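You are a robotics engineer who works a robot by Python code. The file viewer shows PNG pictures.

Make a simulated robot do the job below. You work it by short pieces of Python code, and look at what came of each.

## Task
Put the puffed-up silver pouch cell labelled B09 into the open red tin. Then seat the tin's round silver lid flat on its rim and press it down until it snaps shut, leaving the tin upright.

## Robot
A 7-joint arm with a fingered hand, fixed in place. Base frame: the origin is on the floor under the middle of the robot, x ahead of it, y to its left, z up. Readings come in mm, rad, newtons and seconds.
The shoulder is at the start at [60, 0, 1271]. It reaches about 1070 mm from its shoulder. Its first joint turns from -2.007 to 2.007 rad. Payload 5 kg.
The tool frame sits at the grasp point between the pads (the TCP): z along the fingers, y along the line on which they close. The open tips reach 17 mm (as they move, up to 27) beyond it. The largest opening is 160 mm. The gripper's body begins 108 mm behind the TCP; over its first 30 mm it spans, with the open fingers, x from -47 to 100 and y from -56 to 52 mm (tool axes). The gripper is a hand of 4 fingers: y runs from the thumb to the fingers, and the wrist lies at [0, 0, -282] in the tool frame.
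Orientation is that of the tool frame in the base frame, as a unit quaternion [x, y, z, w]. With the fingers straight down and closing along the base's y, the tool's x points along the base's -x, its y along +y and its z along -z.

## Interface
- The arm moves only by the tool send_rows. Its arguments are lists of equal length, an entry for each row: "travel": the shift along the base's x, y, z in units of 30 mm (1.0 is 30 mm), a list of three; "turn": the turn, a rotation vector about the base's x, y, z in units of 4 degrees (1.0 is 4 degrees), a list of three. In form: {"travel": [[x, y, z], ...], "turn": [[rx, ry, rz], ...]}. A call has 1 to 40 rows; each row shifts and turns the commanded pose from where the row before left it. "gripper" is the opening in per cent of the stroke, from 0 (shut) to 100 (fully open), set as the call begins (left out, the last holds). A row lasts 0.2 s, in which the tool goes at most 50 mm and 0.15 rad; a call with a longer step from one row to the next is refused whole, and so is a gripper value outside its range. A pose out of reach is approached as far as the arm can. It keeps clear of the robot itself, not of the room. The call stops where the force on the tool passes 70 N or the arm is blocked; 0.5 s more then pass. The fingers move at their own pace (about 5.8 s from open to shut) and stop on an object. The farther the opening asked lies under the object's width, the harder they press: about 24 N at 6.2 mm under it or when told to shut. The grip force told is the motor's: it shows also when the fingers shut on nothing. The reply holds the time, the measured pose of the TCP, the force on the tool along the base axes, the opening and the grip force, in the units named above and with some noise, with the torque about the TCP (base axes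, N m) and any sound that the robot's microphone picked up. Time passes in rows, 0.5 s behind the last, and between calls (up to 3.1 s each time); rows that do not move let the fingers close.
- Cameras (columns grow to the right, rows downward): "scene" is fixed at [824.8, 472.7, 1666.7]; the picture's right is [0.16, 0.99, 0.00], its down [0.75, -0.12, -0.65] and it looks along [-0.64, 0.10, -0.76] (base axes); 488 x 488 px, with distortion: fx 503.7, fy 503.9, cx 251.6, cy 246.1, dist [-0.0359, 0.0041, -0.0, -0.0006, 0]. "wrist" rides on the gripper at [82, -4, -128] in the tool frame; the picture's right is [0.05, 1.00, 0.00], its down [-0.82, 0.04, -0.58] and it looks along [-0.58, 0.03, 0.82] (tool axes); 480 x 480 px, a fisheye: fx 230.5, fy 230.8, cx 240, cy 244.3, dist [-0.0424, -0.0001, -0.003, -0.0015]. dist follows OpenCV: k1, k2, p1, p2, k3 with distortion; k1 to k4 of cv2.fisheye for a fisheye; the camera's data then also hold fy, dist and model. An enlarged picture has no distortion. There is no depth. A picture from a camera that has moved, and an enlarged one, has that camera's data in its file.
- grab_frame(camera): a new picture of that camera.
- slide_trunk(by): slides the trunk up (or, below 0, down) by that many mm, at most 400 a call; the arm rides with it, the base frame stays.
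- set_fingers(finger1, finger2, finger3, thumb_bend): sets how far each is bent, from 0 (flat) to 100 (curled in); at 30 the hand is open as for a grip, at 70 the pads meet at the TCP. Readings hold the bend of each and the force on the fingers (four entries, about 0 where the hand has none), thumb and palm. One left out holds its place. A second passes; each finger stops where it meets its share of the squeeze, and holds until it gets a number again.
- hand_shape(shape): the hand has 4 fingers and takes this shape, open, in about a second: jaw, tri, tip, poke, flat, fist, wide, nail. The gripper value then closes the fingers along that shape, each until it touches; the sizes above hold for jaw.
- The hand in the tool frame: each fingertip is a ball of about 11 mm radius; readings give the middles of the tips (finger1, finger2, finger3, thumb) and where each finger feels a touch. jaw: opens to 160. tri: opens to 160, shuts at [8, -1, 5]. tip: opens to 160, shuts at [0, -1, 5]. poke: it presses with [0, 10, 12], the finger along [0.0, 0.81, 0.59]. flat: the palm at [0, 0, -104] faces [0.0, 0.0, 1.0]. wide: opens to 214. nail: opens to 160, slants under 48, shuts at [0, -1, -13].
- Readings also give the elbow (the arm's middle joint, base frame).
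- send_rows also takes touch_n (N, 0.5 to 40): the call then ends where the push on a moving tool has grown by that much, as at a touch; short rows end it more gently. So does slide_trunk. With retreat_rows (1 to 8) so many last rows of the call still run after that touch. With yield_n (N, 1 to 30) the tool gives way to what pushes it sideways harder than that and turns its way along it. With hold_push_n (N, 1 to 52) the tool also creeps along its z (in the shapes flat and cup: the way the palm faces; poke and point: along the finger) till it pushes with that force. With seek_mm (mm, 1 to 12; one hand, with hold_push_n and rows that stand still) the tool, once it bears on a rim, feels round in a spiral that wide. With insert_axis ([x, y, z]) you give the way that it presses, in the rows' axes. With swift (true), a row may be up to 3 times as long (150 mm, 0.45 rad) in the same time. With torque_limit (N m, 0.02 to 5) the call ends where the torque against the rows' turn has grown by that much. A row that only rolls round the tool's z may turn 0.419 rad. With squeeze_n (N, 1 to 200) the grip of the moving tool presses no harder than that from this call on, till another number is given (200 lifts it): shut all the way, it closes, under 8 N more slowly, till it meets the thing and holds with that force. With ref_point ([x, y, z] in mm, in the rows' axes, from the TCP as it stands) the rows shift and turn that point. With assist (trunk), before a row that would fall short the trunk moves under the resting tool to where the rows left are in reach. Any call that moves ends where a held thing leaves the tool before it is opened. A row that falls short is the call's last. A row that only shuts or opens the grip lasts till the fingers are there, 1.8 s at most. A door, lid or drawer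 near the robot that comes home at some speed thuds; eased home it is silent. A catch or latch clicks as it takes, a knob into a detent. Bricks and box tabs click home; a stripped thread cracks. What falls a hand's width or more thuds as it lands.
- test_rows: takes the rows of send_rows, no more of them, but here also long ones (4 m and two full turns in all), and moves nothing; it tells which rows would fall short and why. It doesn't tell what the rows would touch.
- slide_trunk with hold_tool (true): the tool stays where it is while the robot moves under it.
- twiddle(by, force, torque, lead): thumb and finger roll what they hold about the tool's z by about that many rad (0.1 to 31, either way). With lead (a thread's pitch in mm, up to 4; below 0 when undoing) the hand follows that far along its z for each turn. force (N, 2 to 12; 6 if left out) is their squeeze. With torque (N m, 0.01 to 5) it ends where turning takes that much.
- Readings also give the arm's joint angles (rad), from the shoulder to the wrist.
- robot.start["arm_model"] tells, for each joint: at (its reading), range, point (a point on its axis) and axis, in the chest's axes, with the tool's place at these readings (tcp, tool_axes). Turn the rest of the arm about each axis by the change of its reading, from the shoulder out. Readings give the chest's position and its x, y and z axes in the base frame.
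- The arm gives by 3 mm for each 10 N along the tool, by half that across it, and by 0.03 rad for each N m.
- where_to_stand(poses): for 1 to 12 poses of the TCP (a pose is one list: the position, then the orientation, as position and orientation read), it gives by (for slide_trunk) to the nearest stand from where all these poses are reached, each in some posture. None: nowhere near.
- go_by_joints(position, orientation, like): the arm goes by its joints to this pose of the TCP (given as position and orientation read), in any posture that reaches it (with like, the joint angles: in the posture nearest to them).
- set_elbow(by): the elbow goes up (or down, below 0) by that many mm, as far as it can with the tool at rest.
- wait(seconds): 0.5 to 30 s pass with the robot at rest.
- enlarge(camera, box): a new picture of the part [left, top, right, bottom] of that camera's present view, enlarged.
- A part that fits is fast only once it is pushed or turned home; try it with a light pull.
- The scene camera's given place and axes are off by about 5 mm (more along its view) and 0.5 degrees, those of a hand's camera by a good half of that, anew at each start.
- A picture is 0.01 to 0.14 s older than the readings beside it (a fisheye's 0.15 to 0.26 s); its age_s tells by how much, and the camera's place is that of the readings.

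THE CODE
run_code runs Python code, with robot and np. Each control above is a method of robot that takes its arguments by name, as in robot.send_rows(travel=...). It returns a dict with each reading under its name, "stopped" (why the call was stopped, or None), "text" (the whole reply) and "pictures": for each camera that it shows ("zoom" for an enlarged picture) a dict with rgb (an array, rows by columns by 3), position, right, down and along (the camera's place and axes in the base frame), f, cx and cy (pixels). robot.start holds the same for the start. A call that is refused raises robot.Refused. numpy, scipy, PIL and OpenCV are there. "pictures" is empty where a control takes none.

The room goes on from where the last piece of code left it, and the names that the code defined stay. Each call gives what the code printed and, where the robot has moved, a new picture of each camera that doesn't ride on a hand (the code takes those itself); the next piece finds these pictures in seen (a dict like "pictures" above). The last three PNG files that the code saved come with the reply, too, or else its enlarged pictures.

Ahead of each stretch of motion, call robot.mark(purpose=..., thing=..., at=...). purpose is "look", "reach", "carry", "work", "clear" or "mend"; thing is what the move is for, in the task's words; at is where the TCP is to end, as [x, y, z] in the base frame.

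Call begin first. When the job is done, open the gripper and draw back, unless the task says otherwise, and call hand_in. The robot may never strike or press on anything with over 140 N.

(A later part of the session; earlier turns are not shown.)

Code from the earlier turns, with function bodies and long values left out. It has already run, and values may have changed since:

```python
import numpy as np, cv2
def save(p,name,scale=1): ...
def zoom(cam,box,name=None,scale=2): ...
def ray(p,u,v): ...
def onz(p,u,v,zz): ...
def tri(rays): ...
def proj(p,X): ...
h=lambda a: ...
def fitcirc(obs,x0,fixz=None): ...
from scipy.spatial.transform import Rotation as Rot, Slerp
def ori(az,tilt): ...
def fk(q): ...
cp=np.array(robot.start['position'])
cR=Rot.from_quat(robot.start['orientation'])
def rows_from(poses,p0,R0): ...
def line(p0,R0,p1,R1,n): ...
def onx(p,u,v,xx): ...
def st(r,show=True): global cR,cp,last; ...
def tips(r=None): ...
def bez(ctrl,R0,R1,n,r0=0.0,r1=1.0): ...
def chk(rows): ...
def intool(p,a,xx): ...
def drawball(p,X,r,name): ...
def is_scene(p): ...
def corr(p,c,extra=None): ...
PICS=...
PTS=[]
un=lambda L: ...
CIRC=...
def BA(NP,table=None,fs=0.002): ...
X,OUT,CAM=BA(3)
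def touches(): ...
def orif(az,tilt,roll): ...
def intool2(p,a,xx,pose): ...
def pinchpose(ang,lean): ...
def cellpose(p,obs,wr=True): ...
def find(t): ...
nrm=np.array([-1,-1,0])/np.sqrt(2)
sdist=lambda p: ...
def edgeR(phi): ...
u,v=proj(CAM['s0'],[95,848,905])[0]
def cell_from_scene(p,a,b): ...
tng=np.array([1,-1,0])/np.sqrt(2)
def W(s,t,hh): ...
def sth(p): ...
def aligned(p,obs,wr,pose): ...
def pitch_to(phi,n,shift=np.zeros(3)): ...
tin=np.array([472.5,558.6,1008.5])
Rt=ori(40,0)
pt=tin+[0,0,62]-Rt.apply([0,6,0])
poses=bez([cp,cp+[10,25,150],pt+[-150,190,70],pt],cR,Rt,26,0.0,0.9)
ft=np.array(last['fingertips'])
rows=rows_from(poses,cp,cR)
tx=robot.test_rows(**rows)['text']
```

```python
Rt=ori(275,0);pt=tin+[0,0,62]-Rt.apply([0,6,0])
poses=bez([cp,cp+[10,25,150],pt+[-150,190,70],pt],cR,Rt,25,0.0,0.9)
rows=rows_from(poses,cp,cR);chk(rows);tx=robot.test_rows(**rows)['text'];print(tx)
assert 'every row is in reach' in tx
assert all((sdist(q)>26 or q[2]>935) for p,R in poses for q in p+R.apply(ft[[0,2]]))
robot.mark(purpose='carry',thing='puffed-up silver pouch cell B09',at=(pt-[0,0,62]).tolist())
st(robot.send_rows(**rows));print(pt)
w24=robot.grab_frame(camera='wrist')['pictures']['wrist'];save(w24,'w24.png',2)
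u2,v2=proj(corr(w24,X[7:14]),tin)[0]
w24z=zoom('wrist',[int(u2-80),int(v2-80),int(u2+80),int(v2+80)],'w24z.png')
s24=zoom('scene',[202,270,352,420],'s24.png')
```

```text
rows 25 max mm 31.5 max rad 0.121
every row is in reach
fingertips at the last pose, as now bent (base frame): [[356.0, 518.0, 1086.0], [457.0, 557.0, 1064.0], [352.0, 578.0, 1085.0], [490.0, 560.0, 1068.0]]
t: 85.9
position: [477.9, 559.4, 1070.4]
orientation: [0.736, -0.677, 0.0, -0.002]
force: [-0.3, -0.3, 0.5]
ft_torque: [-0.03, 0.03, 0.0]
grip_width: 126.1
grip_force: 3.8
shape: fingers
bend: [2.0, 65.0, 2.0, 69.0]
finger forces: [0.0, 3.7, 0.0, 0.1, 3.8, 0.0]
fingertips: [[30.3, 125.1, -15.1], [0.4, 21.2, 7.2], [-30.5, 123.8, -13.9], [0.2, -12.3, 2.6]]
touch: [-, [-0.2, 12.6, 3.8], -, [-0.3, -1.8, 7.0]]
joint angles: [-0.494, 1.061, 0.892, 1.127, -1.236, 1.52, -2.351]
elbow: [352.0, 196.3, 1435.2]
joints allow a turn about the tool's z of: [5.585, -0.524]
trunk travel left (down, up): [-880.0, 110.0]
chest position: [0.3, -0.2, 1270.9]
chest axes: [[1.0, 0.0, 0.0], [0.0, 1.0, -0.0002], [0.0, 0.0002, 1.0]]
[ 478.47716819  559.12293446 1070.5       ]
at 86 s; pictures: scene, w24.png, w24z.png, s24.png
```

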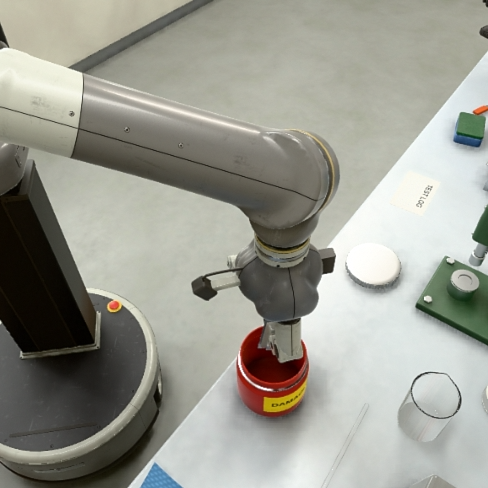

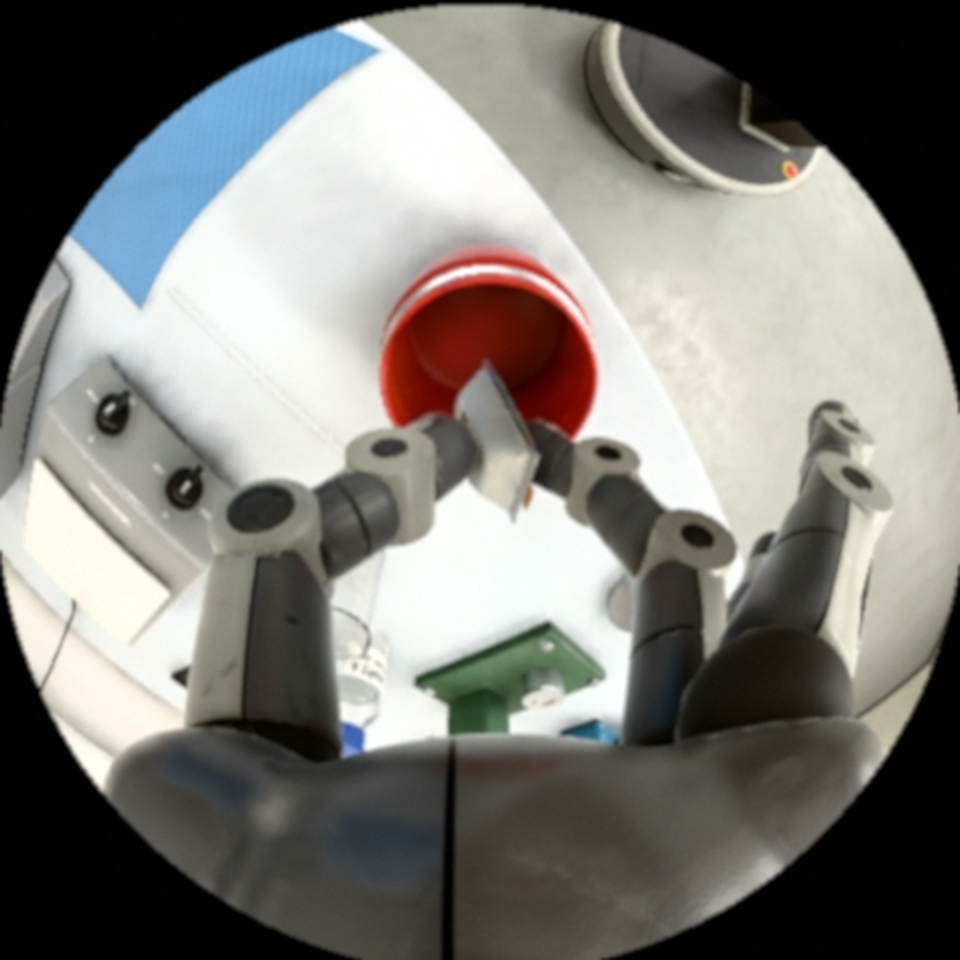

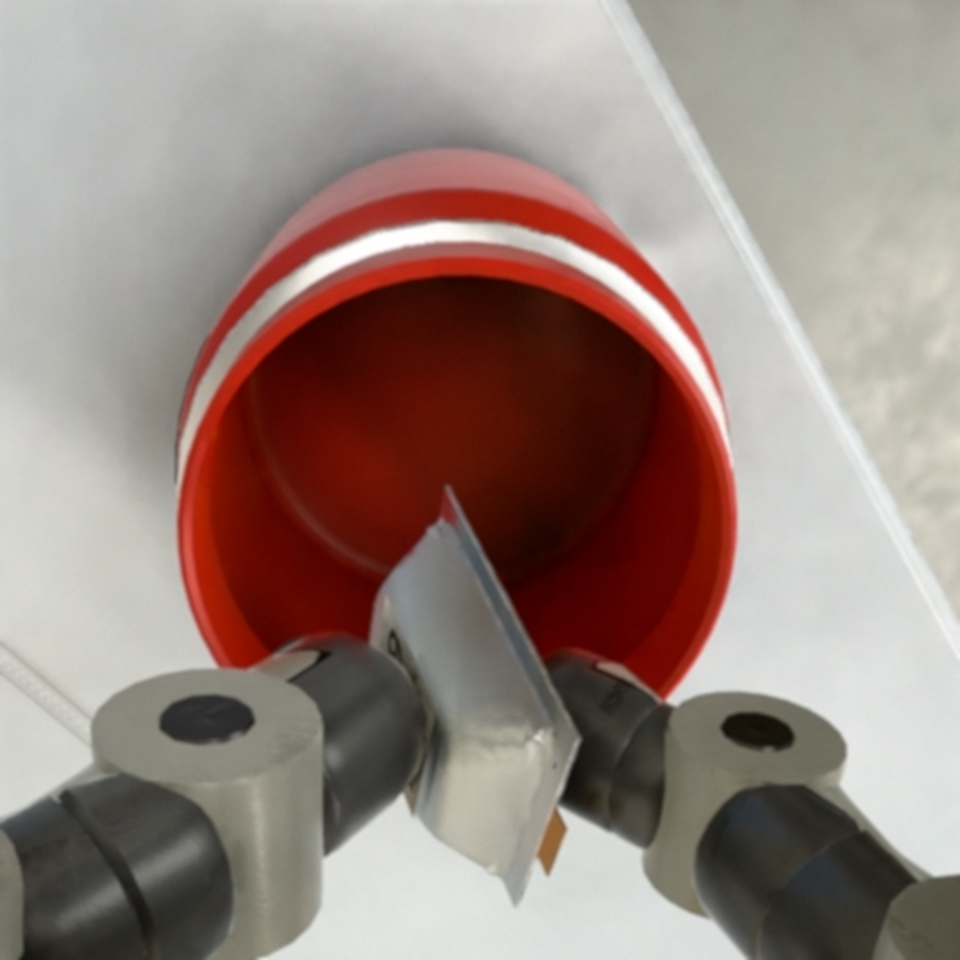

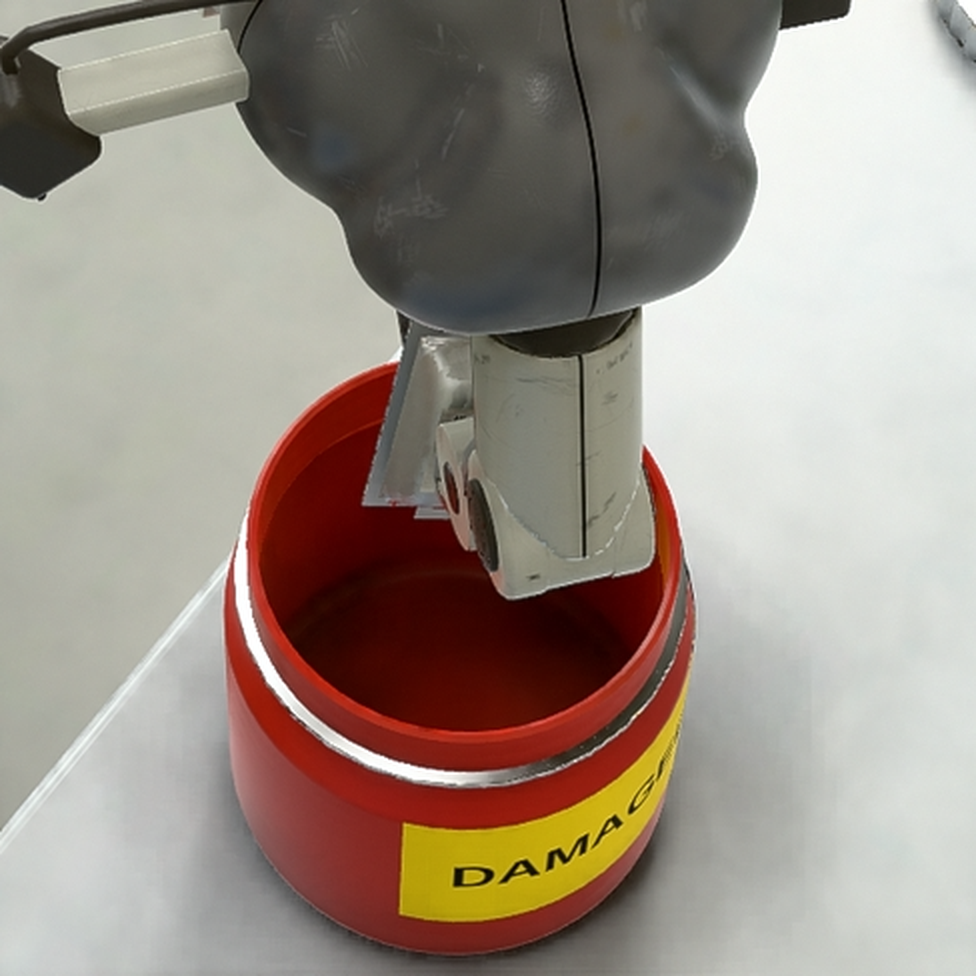

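```python
rimo=[(460,257),(178,535),(738,525),(215,662),(669,700),(300,306),(620,305),(206,415),(712,415),(187,600),(720,620),(380,268),(540,268)]
rimi=[(460,276),(194,535),(723,525),(300,327),(620,327),(232,660),(660,686)]
cw=corr(w24z,X[7:14])
for zz in (1006,1008.5,1011): print(fitcirc([(cw,[h(a) for a in rimo])],[472,558,1000,49],zz))
print(fitcirc([(cw,[h(a) for a in rimi])],[472,558,1000,49],1008.5))
Pn=(cp,cR);print('joints',intool2(w24z,(207,719),13,Pn),intool2(w24z,(757,731),11,Pn))
PICS['w24z']=(w24z,3);PICS['w24']=(w24,3)
CIRC[2]['obs'].append(('w24z',rimo,.35))
[P for P in PTS if P['name']=='blue'][0]['obs'].append(('w24',(383,52),3))
X,OUT,CAM=BA(4,table=899.7)
```

```text
(array([ 474.5,  562.1, 1006. ,   50.1]), array([ 0.1, -0.1, -0.1, -0.1,  0.1,  0.1, -0. , -0.2, -0.4,  0.1,  0.2,  0.2,  0.1]))
(array([ 474.7,  561.1, 1008.5,   49.5]), array([ 0.1, -0.1, -0.1, -0.1,  0.1,  0.1, -0. , -0.2, -0.4,  0.1,  0.2,  0.2,  0.1]))
(array([ 474.9,  560. , 1011. ,   48.8]), array([ 0.1, -0.1, -0.1, -0.1,  0.1,  0.1, -0. , -0.2, -0.4,  0.1,  0.2,  0.2,  0.1]))
(array([ 474.8,  560.6, 1008.5,   46.5]), array([-0.1,  0. ,  0.2,  0.1, -0.1, -0. , -0.1]))
joints [ 13.  -27.6 -20. ] [ 11.   35.9 -14.1]
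cost 66.61699179685027 306 scene [-0.0833  0.5752 -5.5046  0.0052 -0.0011 -0.0001 -0.0006] wrist [-1.0613  2.1489  2.3792 -0.0076  0.0075  0.0004 -0.0009]
[[ 0.236   0.1137 -0.1211 -0.0007  0.0016  0.0003]
 [-0.6659  0.4865  0.1226 -0.0015 -0.0018  0.0001]
 [ 0.0379 -0.2104 -0.      0.0005  0.0001 -0.0003]
 [ 0.23   -0.2918  0.0214  0.0011  0.0006  0.    ]]
table 899.8025780916014 0.45895857329865036
lidtop [261.3 799.3 915.1  51.8] [0.4 0.4 0.6 0.1]
lidbot [261.4 799.3 900.3  52.6] [0.4 0.4 0.8 0.3]
rim [ 473.9  559.9 1009.1   49.1] [0.6 0.5 0.8 0.2]
at 86 s; pictures: none, as the robot has not moved
```

```python
tin=np.array([474.2,560.2,1009.1])
pt=np.array([tin[0],tin[1],1004.5])-Rt.apply([0,3,0])
poses=bez([cp,pt+[0,0,35],pt],cR,Rt,15)
rows=rows_from(poses,cp,cR);tx=robot.test_rows(**rows)['text'];assert 'every row is in reach' in tx
st(robot.send_rows(**rows,touch_n=3));print(pt)
w25=zoom('wrist',[140,140,340,340],'w25.png')
if last['stopped'] is None and last['finger forces'][1]>1:
    robot.mark(purpose='clear',thing='puffed-up silver pouch cell B09',at=cp.tolist())
    st(robot.set_fingers(finger2=65,thumb_bend=66))
    w26=zoom('wrist',[140,140,340,340],'w26.png')
    s26=zoom('scene',[212,300,332,420],'s26.png')
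```

```text
t: 89.4
position: [478.5, 560.5, 1003.8]
orientation: [0.738, -0.675, 0.0, 0.0]
force: [0.2, 0.7, -0.2]
ft_torque: [-0.01, 0.03, 0.0]
grip_width: 126.1
grip_force: 3.2
shape: fingers
bend: [2.0, 65.0, 2.0, 69.0]
finger forces: [0.0, 3.8, 0.1, 0.0, 3.9, 0.0]
fingertips: [[30.3, 125.1, -15.1], [0.4, 21.2, 7.2], [-30.5, 123.8, -13.9], [0.2, -12.3, 2.6]]
touch: [-, [-0.3, 12.4, 4.5], -, [-0.4, -3.0, 6.9]]
joint angles: [-0.494, 1.154, 0.887, 1.147, -1.271, 1.422, -2.288]
elbow: [364.6, 198.9, 1405.5]
joints allow a turn about the tool's z of: [6.283, -0.698]
trunk travel left (down, up): [-880.0, 110.0]
chest position: [0.4, -0.0, 1270.5]
chest axes: [[1.0, 0.0, -0.0002], [0.0, 1.0, -0.0003], [0.0002, 0.0003, 1.0]]
[ 477.18858409  560.46146723 1004.5       ]
t: 90.4
position: [478.4, 560.6, 1004.1]
orientation: [0.738, -0.674, 0.0, 0.0]
force: [0.4, -0.5, 0.5]
mean force: [0.14, -0.01, 0.17]
ft_torque: [-0.01, -0.02, -0.01]
grip_width: 133.6
grip_force: 0.0
shape: fingers
bend: [2.0, 65.0, 2.0, 66.0]
finger forces: [0.1, 0.0, 0.0, 0.0, 0.0, 0.0]
fingertips: [[30.3, 125.1, -15.1], [0.1, 19.7, 5.8], [-30.5, 123.8, -13.9], [0.5, -19.2, 3.8]]
joint angles: [-0.494, 1.154, 0.887, 1.147, -1.271, 1.422, -2.288]
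elbow: [364.6, 198.9, 1405.5]
trunk travel left (down, up): [-880.0, 110.0]
chest position: [0.3, -0.1, 1270.5]
chest axes: [[1.0, 0.0, -0.0001], [0.0, 1.0, -0.0003], [0.0001, 0.0003, 1.0]]
at 90 s; pictures: scene, w25.png, w26.png, s26.png
```

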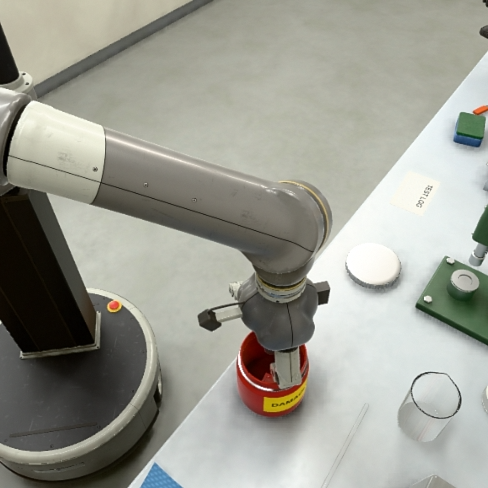

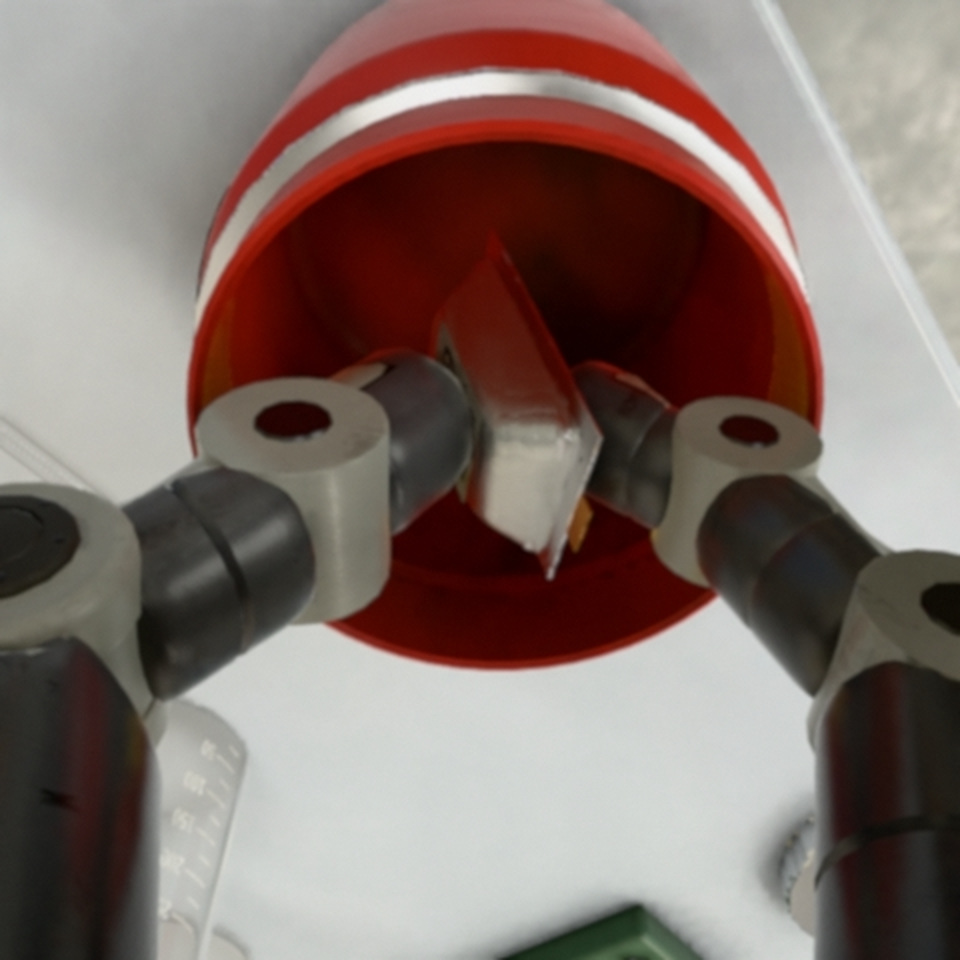

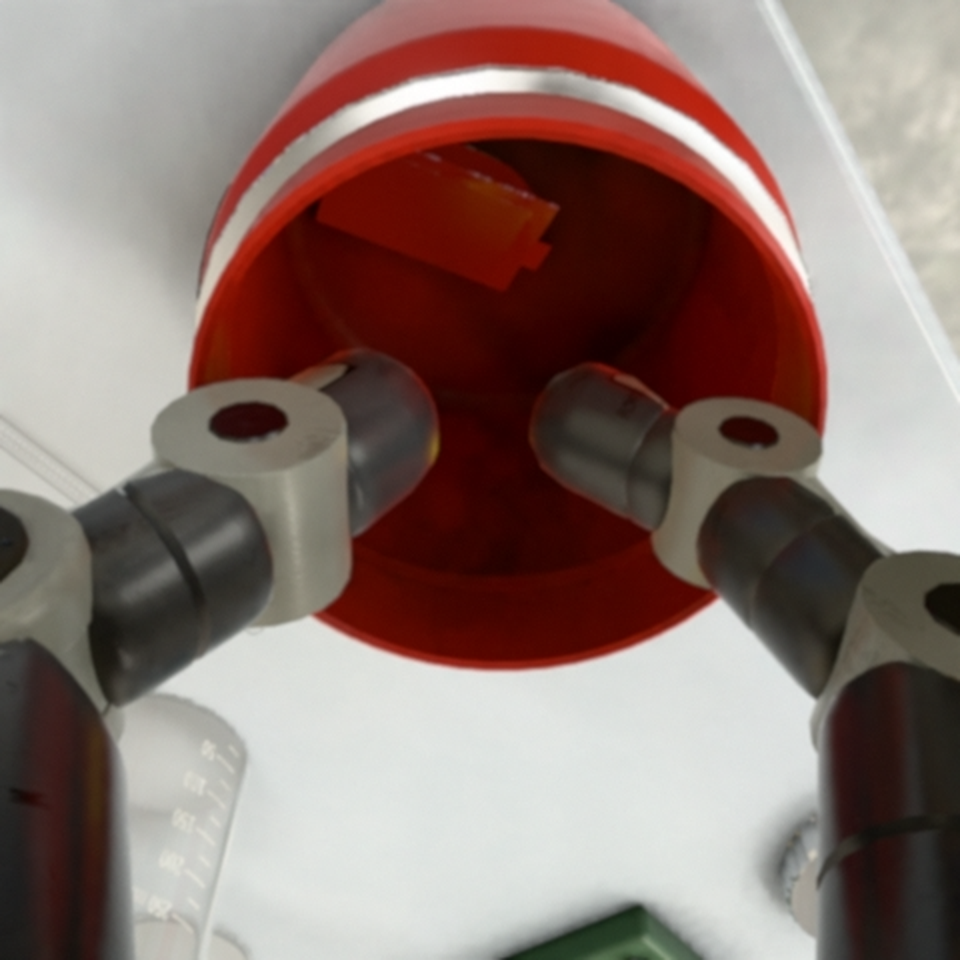

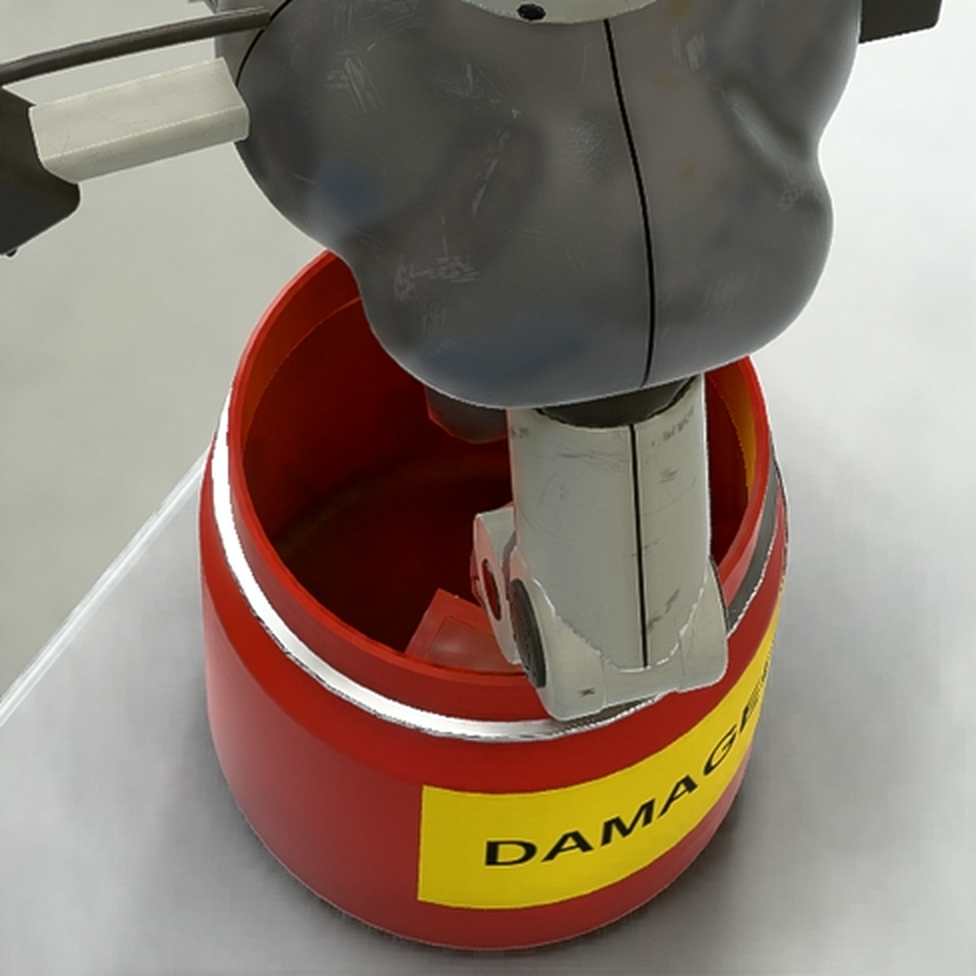

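```python
robot.mark(purpose='clear',thing='open red tin',at=(cp+[0,0,42]).tolist())
st(robot.send_rows(travel=[[0,0,d/30] for d in (4,10,14,14)],turn=[[0,0,0]]*4),False)
lid=np.array([261.3,799.3,900.])
Rl=ori(76,8.7)
pl=np.array([lid[0],lid[1],913.3+8*np.sin(np.radians(8.7))])-Rl.apply([8,0,6])
pre=pl+[-3,-12,50]
n=29;base=bez([cp,cp+[-60,60,50],pre+[60,-80,110],pre],cR,cR,n)
tt=(np.arange(n)+0.5)/n;v_=np.minimum(1,np.minimum(tt,1-tt)/0.12);s=np.cumsum(v_)/v_.sum()
az0=np.degrees(np.arctan2(*cR.apply([1,0,0])[[1,0]]))%360
lean=(Rl*ori(76,0).inv()).as_rotvec()
poses=[(b[0],Rot.from_rotvec(lean*si)*ori(az0+(76-az0)*si,0)) for b,si in zip(base,s)]
for p,R in poses[2::3]: print(p.round(),[(round(sdist(q)),round(q@tng),round(q[2])) for q in p+R.apply([[30,135,-15],[-30,135,-15],[100,0,-120]])])
rows=rows_from(poses,cp,cR);chk(rows);tx=robot.test_rows(**rows_from(poses+[(pl-[0,0,3],Rl)],cp,cR))['text'];print(tx)
assert 'every row is in reach' in tx
robot.mark(purpose='reach',thing="the tin's round silver lid",at=pl.tolist())
st(robot.send_rows(**rows,gripper=100),False)
st(robot.hand_shape(shape='tri'));print(pre,tips())
w27=robot.grab_frame(camera='wrist')['pictures']['wrist']
u2,v2=proj(corr(w27,X[7:14]),lid+[0,0,10])[0]
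w27z=zoom('wrist',[int(u2-90),int(v2-90),int(u2+90),int(v2+90)],'w27z.png')
s27=zoom('scene',[222,320,322,420],'s27.png')
```

```text
[ 472.  565. 1052.] [(25, -150, 1066), (-21, -188, 1067), (-7, -1, 1171)]
[ 452.  584. 1063.] [(-16, -214, 1078), (-73, -231, 1080), (14, -63, 1181)]
[ 419.  615. 1073.] [(-67, -276, 1090), (-127, -269, 1092), (22, -147, 1189)]
[ 383.  647. 1072.] [(-120, -318, 1093), (-172, -288, 1095), (13, -233, 1189)]
[ 349.  679. 1061.] [(-167, -337, 1087), (-203, -289, 1087), (-10, -309, 1180)]
[ 317.  710. 1042.] [(-200, -337, 1071), (-214, -278, 1069), (-44, -369, 1165)]
[ 289.  739. 1017.] [(-214, -323, 1045), (-204, -264, 1041), (-84, -409, 1143)]
[268. 764. 989.] [(-208, -300, 1015), (-175, -250, 1008), (-121, -425, 1120)]
[258. 776. 972.] [(-183, -273, 993), (-135, -238, 984), (-148, -415, 1106)]
rows 29 max mm 16.0 max rad 0.136
every row is in reach
fingertips at the last pose, as now bent (base frame): [[386.0, 787.0, 936.0], [278.0, 787.0, 911.0], [371.0, 730.0, 926.0], [239.0, 797.0, 912.0]]
t: 98.6
position: [255.3, 780.3, 970.2]
orientation: [0.786, 0.614, 0.062, -0.046]
force: [-0.6, -1.2, -0.2]
ft_torque: [0.04, 0.01, 0.02]
grip_width: 160.2
grip_force: 0.0
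shape: tri
bend: [29.0, 30.0, 2.0, 29.0]
finger forces: [0.0, 0.0, 0.0, 0.0, 0.0, 0.0]
fingertips: [[29.4, 92.2, 5.6], [0.1, 91.5, 7.0], [-30.5, 123.8, -13.9], [0.3, -93.1, 3.5]]
joint angles: [-1.134, 1.306, 0.585, 0.696, -0.995, 1.293, 1.415]
elbow: [200.1, 357.8, 1340.4]
trunk travel left (down, up): [-880.0, 110.0]
chest position: [-0.4, 0.6, 1271.9]
chest axes: [[1.0, 0.0, 0.0], [0.0, 1.0, -0.0004], [0.0, 0.0004, 1.0]]
[256.16733365 778.74634248 969.23096332] [[352.00354773 786.97462548 969.54179737]
 [344.38219739 759.25959678 963.64839401]
 [367.55322877 718.99283739 979.71548436]
 [165.19099237 803.66920236 966.43209267]]
at 99 s; pictures: scene, w27z.png, s27.png
```

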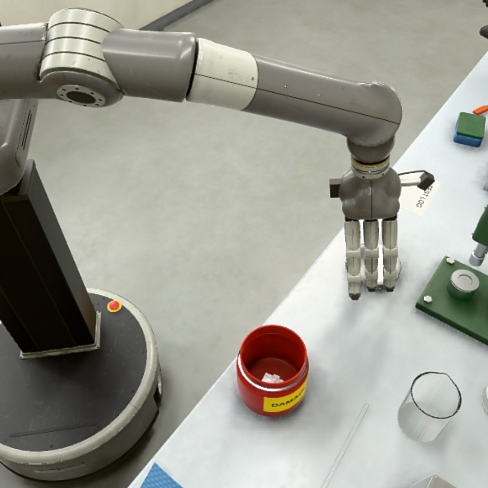

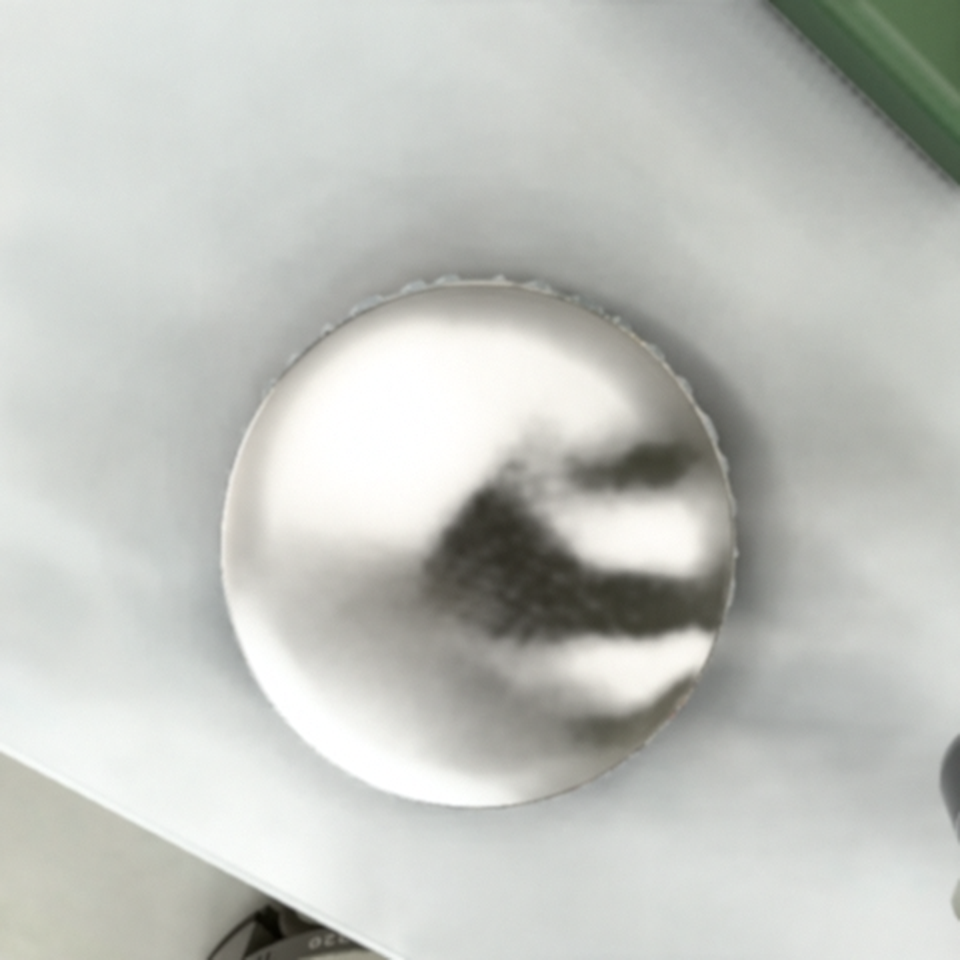

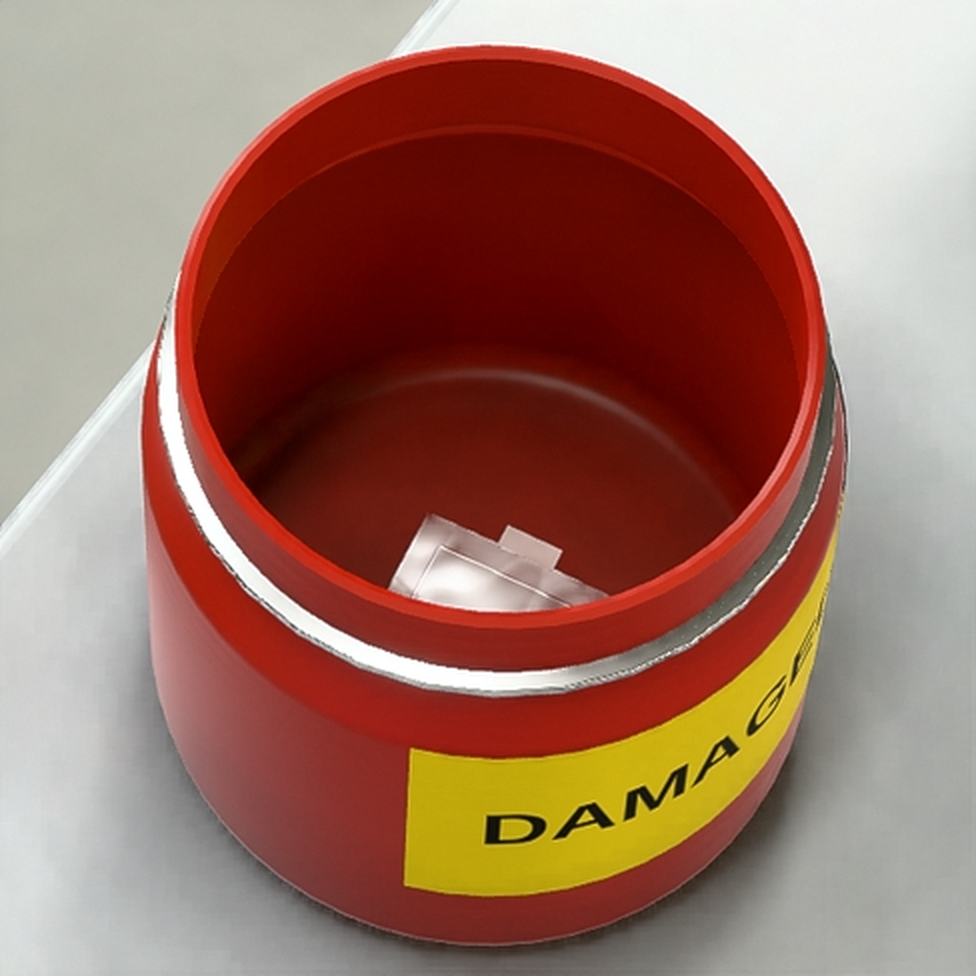

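```python
cw=corr(w27z,X[7:14])
lp=[(478,280),(221,555),(735,545),(470,808),(300,357),(660,364),(290,728),(660,733),(240,450),(717,450),(240,650),(716,642),(380,791),(570,790),(380,302),(580,304)]
f_,r_=fitcirc([(cw,[h(a) for a in lp])],[261,799,915,52],915);print(f_,r_)
lid=np.array([f_[0],f_[1],900.])
pl=np.array([lid[0],lid[1],912.5+8*np.sin(np.radians(8.7))])-Rl.apply([8,0.6,6.3])
poses=bez([cp,pl+[0,0,25],pl+[0,0,4]],cR,Rl,12)+line(pl+[0,0,4],Rl,pl+[0,0,-3],Rl,9)+[(pl+[0,0,-2.0],Rl)]
rows=rows_from(poses,cp,cR);tx=robot.test_rows(**rows)['text'];print(tx);assert 'every row is in reach' in tx
assert np.linalg.norm(lid[:2]-[261.3,799.3])<5
st(robot.send_rows(**rows,gripper=76,touch_n=2.0,retreat_rows=1));print(pl,tips(),touches())
w28z=zoom('wrist',[110,110,370,330],'w28z.png')
s28=zoom('scene',[324,220,424,320],'s28.png')
```

```text
[260.1 798.8 915.   51.8] [ 0.4 -0.1  0.2 -0.3 -0.1 -0.4  0.2  0.4 -0.3  0.   0.2 -0.1  0.2 -0.3  0.1  0. ]
every row is in reach
fingertips at the last pose, as now bent (base frame): [[354.0, 797.0, 914.0], [346.0, 768.0, 909.0], [370.0, 728.0, 925.0], [167.0, 813.0, 912.0]]
t: 104.4
position: [257.6, 789.3, 919.3]
orientation: [0.786, 0.614, 0.062, -0.046]
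force: [-0.5, 0.0, -0.5]
ft_torque: [0.01, 0.05, 0.02]
grip_width: 121.2
grip_force: 0.1
shape: tri
bend: [40.0, 40.0, 1.0, 40.0]
finger forces: [0.0, 0.1, 0.0, 0.1, 0.0, 0.2]
fingertips: [[30.3, 70.2, 5.9], [-0.6, 71.3, 6.6], [-30.1, 124.3, -15.3], [0.3, -73.2, 3.8]]
joint angles: [-1.185, 1.442, 0.565, 0.527, -0.984, 1.299, 1.365]
elbow: [190.5, 366.5, 1289.2]
joints allow a turn about the tool's z of: [1.745, -4.363]
a touch in row 18; it went on from row 22
trunk travel left (down, up): [-881.0, 109.0]
chest position: [-0.5, 0.5, 1271.9]
chest axes: [[1.0, 0.0, 0.0], [0.0, 1.0, -0.0003], [0.0, 0.0003, 1.0]]
[257.37417823 790.3474653  918.72751149] [[333.18682111 802.21363774 918.39975858]
 [326.90090972 772.42449838 912.95875741]
 [370.37655363 728.04750667 930.26225399]
 [186.80990615 807.89102275 915.3117064 ]] []
at 104 s; pictures: scene, w28z.png, s28.png
```

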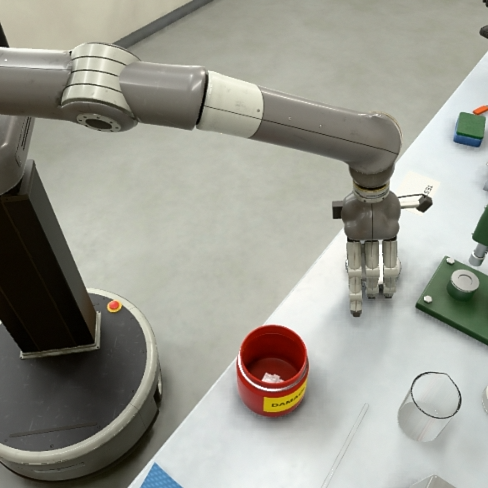

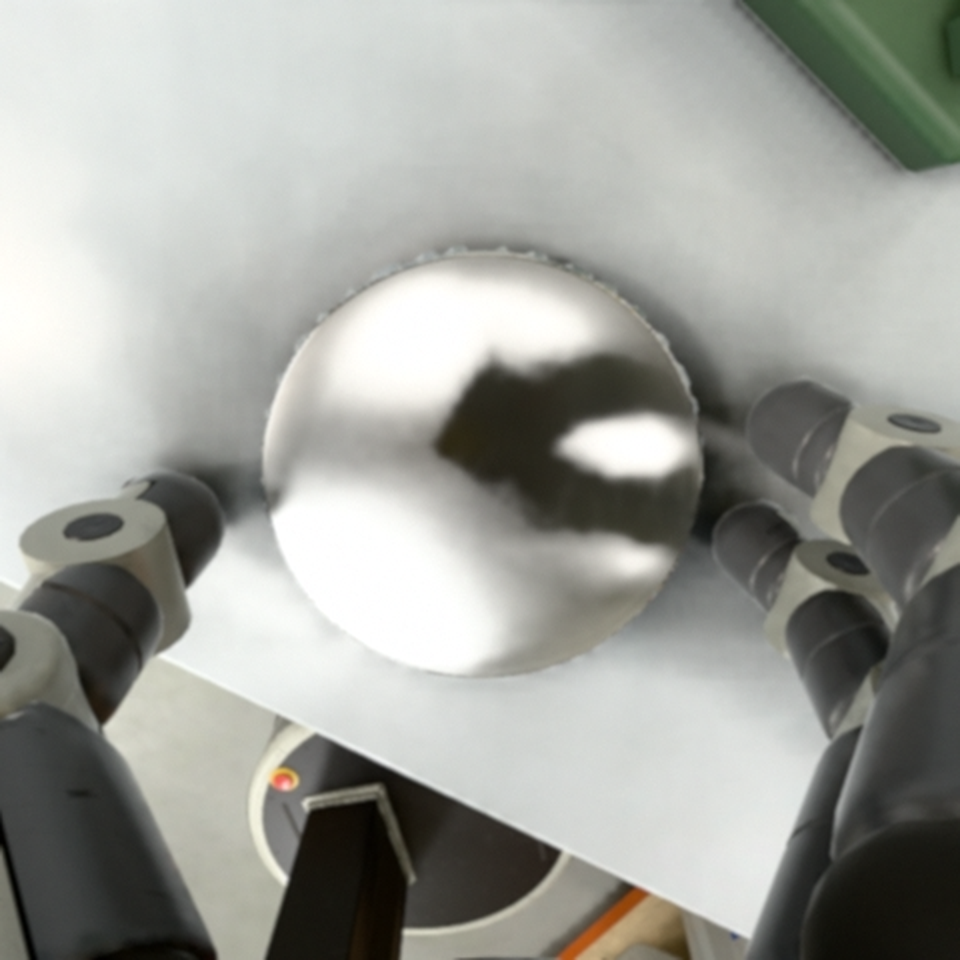

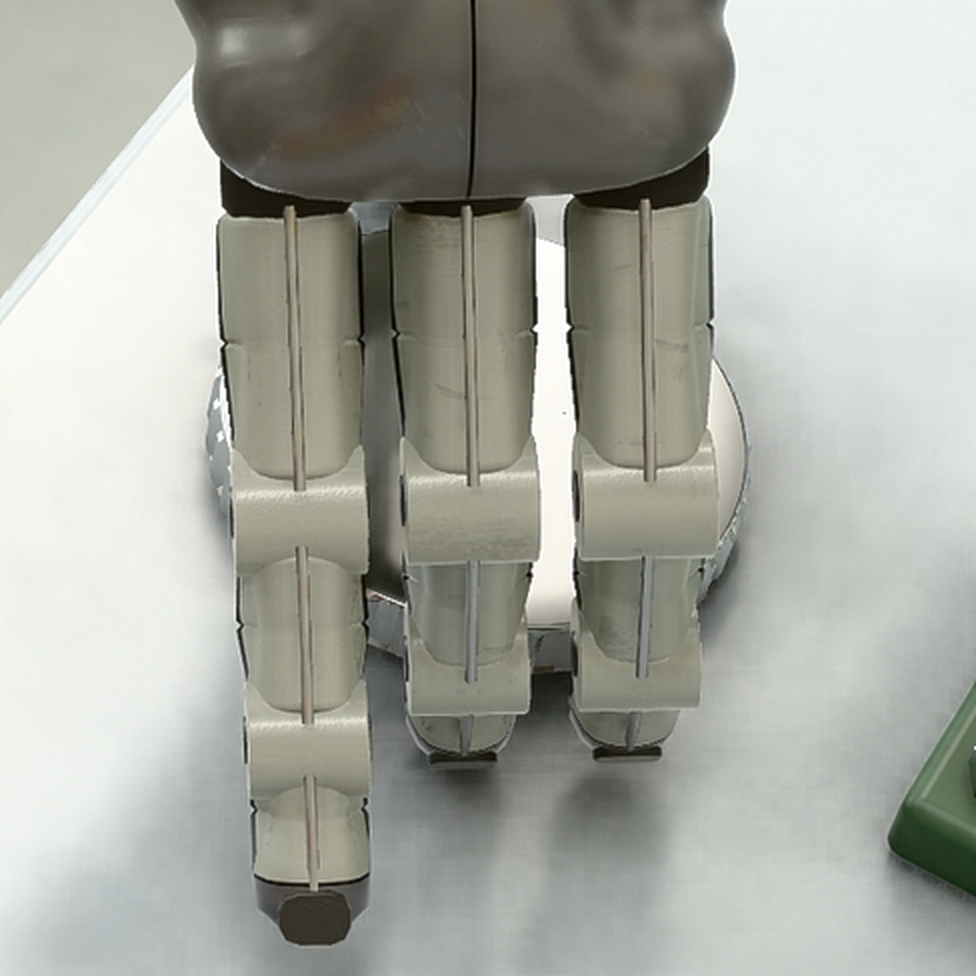

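```python
st(robot.send_rows(travel=[[0,0,0]]*7,turn=[[0,0,0]]*7,gripper=50,squeeze_n=18));print(tips(),touches())
w29z=zoom('wrist',[110,110,370,330],'w29z.png')
s29=zoom('scene',[324,220,424,320],'s29.png')
```

```text
t: 106.7
position: [257.5, 789.5, 919.7]
orientation: [0.786, 0.613, 0.064, -0.046]
force: [-0.3, -0.3, 1.1]
mean force: [-0.05, -0.27, 0.45]
ft_torque: [0.02, -0.1, -0.01]
grip_width: 91.0
grip_force: 18.0
shape: tri
bend: [49.0, 47.0, 18.0, 46.0]
finger forces: [8.9, 9.3, 0.1, 0.1, 19.0, 0.0]
fingertips: [[30.2, 52.7, 6.8], [-0.3, 56.0, 5.6], [-29.8, 104.3, 2.0], [0.7, -63.0, 4.5]]
touch: [[28.0, 45.1, 10.0], [2.1, 49.2, 7.8], -, [2.3, -54.8, 4.5]]
joint angles: [-1.185, 1.44, 0.565, 0.529, -0.986, 1.297, 1.367]
elbow: [186.3, 367.7, 1290.3]
joints allow a turn about the tool's z of: [1.745, -4.363]
trunk travel left (down, up): [-881.0, 109.0]
chest position: [-0.5, 0.4, 1271.9]
chest axes: [[1.0, 0.0, 0.0], [0.0, 1.0, -0.0003], [0.0, 0.0003, 1.0]]
[[316.15705632 806.59390944 918.05136315]
 [311.98106638 776.3897056  914.46706706]
 [351.57735585 735.79875612 913.68688748]
 [196.77343288 806.22508629 914.97818534]] [array([308.4, 806.8, 914.5]), array([306.1, 780.7, 912.6]), None, array([205.1, 805.8, 915.3])]
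at 107 s; pictures: scene, w29z.png, s29.png
```

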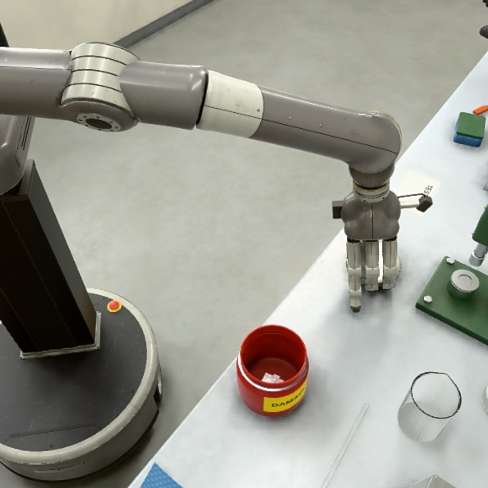

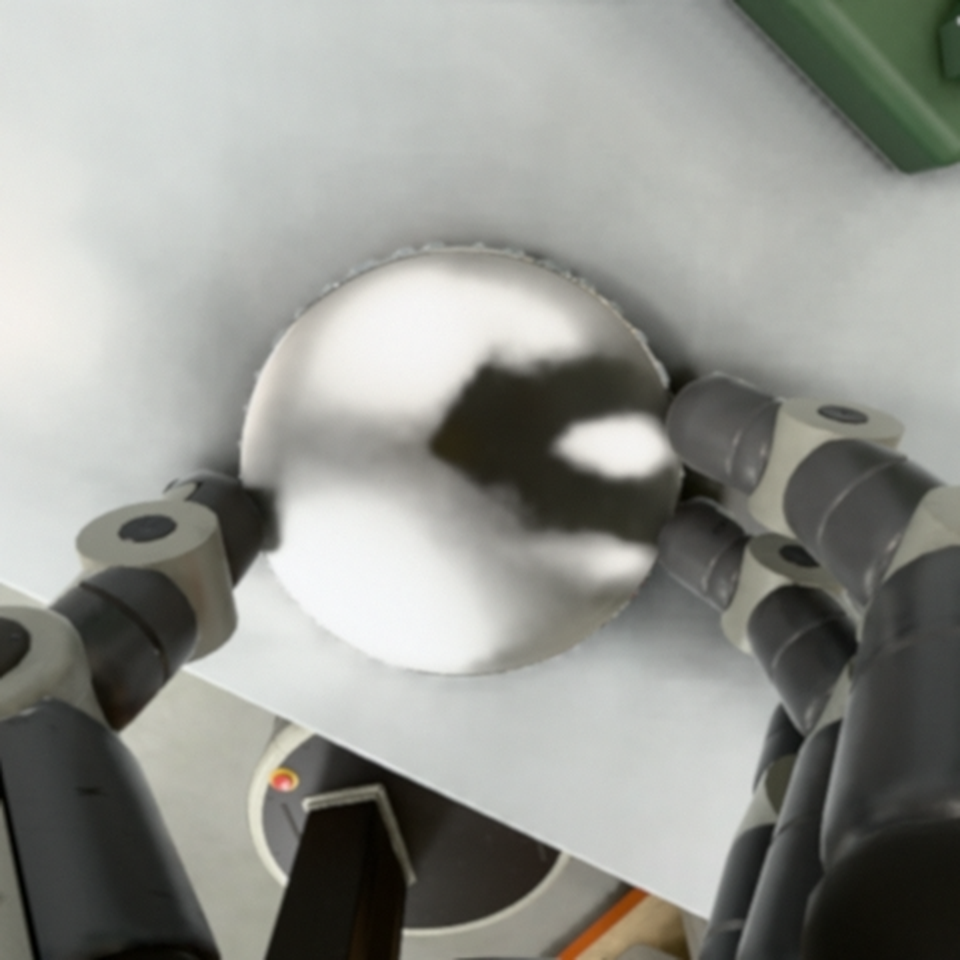

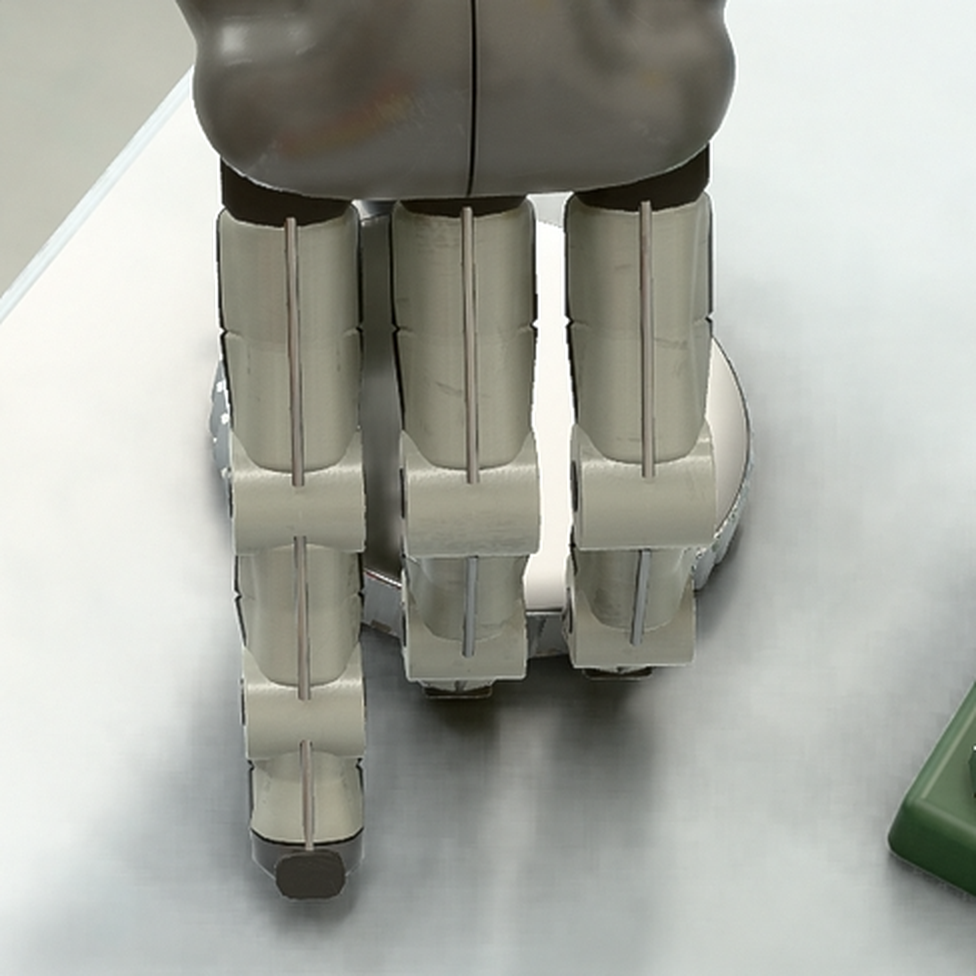

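```python
cw=corr(w29z,X[7:14])
lp=[(460,247),(240,462),(455,674),(300,318),(620,313),(320,622),(590,631),(380,265),(540,264),(259,385),(660,373),(390,663),(520,665),(283,581),(635,586)]
f_,r_=fitcirc([(cw,[h(a) for a in lp])],[261,799,915,52],915);print(f_,r_)
Lt=cR.inv().apply(np.array([f_[0],f_[1],915.])-cp);Nt=cR.inv().apply([0,0,1]);print(Lt,Nt)
Rlid=Rot.from_rotvec([0,0,np.radians(-56)])*cR
L0=cp+cR.apply(Lt);L1=np.array([tin[0]-0.5,tin[1]-0.5,1009.1+15+12])
path=bez([L0,L0+[-8,-25,170],L1+[-90,90,110],L1],cR,Rlid,24,0.1,0.9)
poses=[(p-R.apply(Lt),R) for p,R in path]
print([(round(np.linalg.norm(p[:2]-tin[:2])),round(p[2]-15-1009)) for p,R in path])
rows=rows_from(poses,cp,cR);chk(rows);tx=robot.test_rows(**rows)['text'];print(tx);assert 'every row is in reach' in tx
assert all(np.linalg.norm(q[:2]-tin[:2])>80 or q[2]>1035 for p,R in poses for q in [p+R.apply([-30,104,2])])
robot.mark(purpose='carry',thing="the tin's round silver lid",at=(poses[-1][0]-[0,0,20]).tolist())
st(robot.send_rows(**rows));print(L1,cp+cR.apply(Lt),cR.apply(Nt))
w30z=zoom('wrist',[110,110,370,330],'w30z.png')
s30=zoom('scene',[217,305,327,415],'s30.png')
```

```text
[256.9 802.8 915.   51.8] [ 0.3  0.5  0.4 -0.3  0.5 -0.  -0.4 -0.3 -0.  -0.6  0.3  0.6 -0.1 -0.3 -0.6]
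[11.8587459  -3.85678196  6.62082914] [ 0.15703902  0.00615337 -0.98757323]
[(326, -107), (325, -101), (324, -91), (321, -77), (316, -60), (308, -39), (297, -17), (283, 2), (266, 20), (248, 35), (227, 48), (204, 57), (181, 64), (157, 67), (132, 67), (108, 64), (85, 59), (62, 51), (42, 41), (26, 32), (14, 24), (6, 17), (2, 13), (1, 12)]
rows 24 max mm 24.1 max rad 0.085
every row is in reach
fingertips at the last pose, as now bent (base frame): [[509.0, 513.0, 1039.0], [483.0, 499.0, 1035.0], [471.0, 444.0, 1035.0], [442.0, 611.0, 1037.0]]
t: 112.0
position: [462.3, 552.3, 1039.8]
orientation: [0.982, 0.175, 0.073, -0.013]
force: [0.0, -0.3, -0.6]
ft_torque: [0.03, 0.03, -0.04]
grip_width: 88.2
grip_force: 18.4
shape: tri
bend: [52.0, 47.0, 19.0, 47.0]
finger forces: [8.0, 12.5, 0.1, 0.0, 18.1, 0.1]
fingertips: [[29.7, 47.1, 5.4], [-0.3, 56.6, 5.2], [-30.2, 101.5, 2.0], [-0.5, -61.9, 4.0]]
touch: [[25.6, 48.4, 18.0], [0.7, 49.9, 7.2], -, [1.6, -52.1, 6.7]]
joint angles: [-0.703, 0.841, 0.429, 1.386, -0.806, 1.056, 2.231]
elbow: [287.5, 215.9, 1504.9]
joints allow a turn about the tool's z of: [2.094, -5.411]
trunk travel left (down, up): [-881.0, 109.0]
chest position: [-0.5, 0.4, 1271.9]
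chest axes: [[1.0, 0.0, 0.0], [0.0, 1.0, -0.0003], [0.0, 0.0003, 1.0]]
[ 473.7  559.7 1036.1] [ 472.89279369  560.30894272 1035.00525722] [ 0.01084171 -0.00254698  0.99993798]
at 112 s; pictures: scene, w30z.png, s30.png
```

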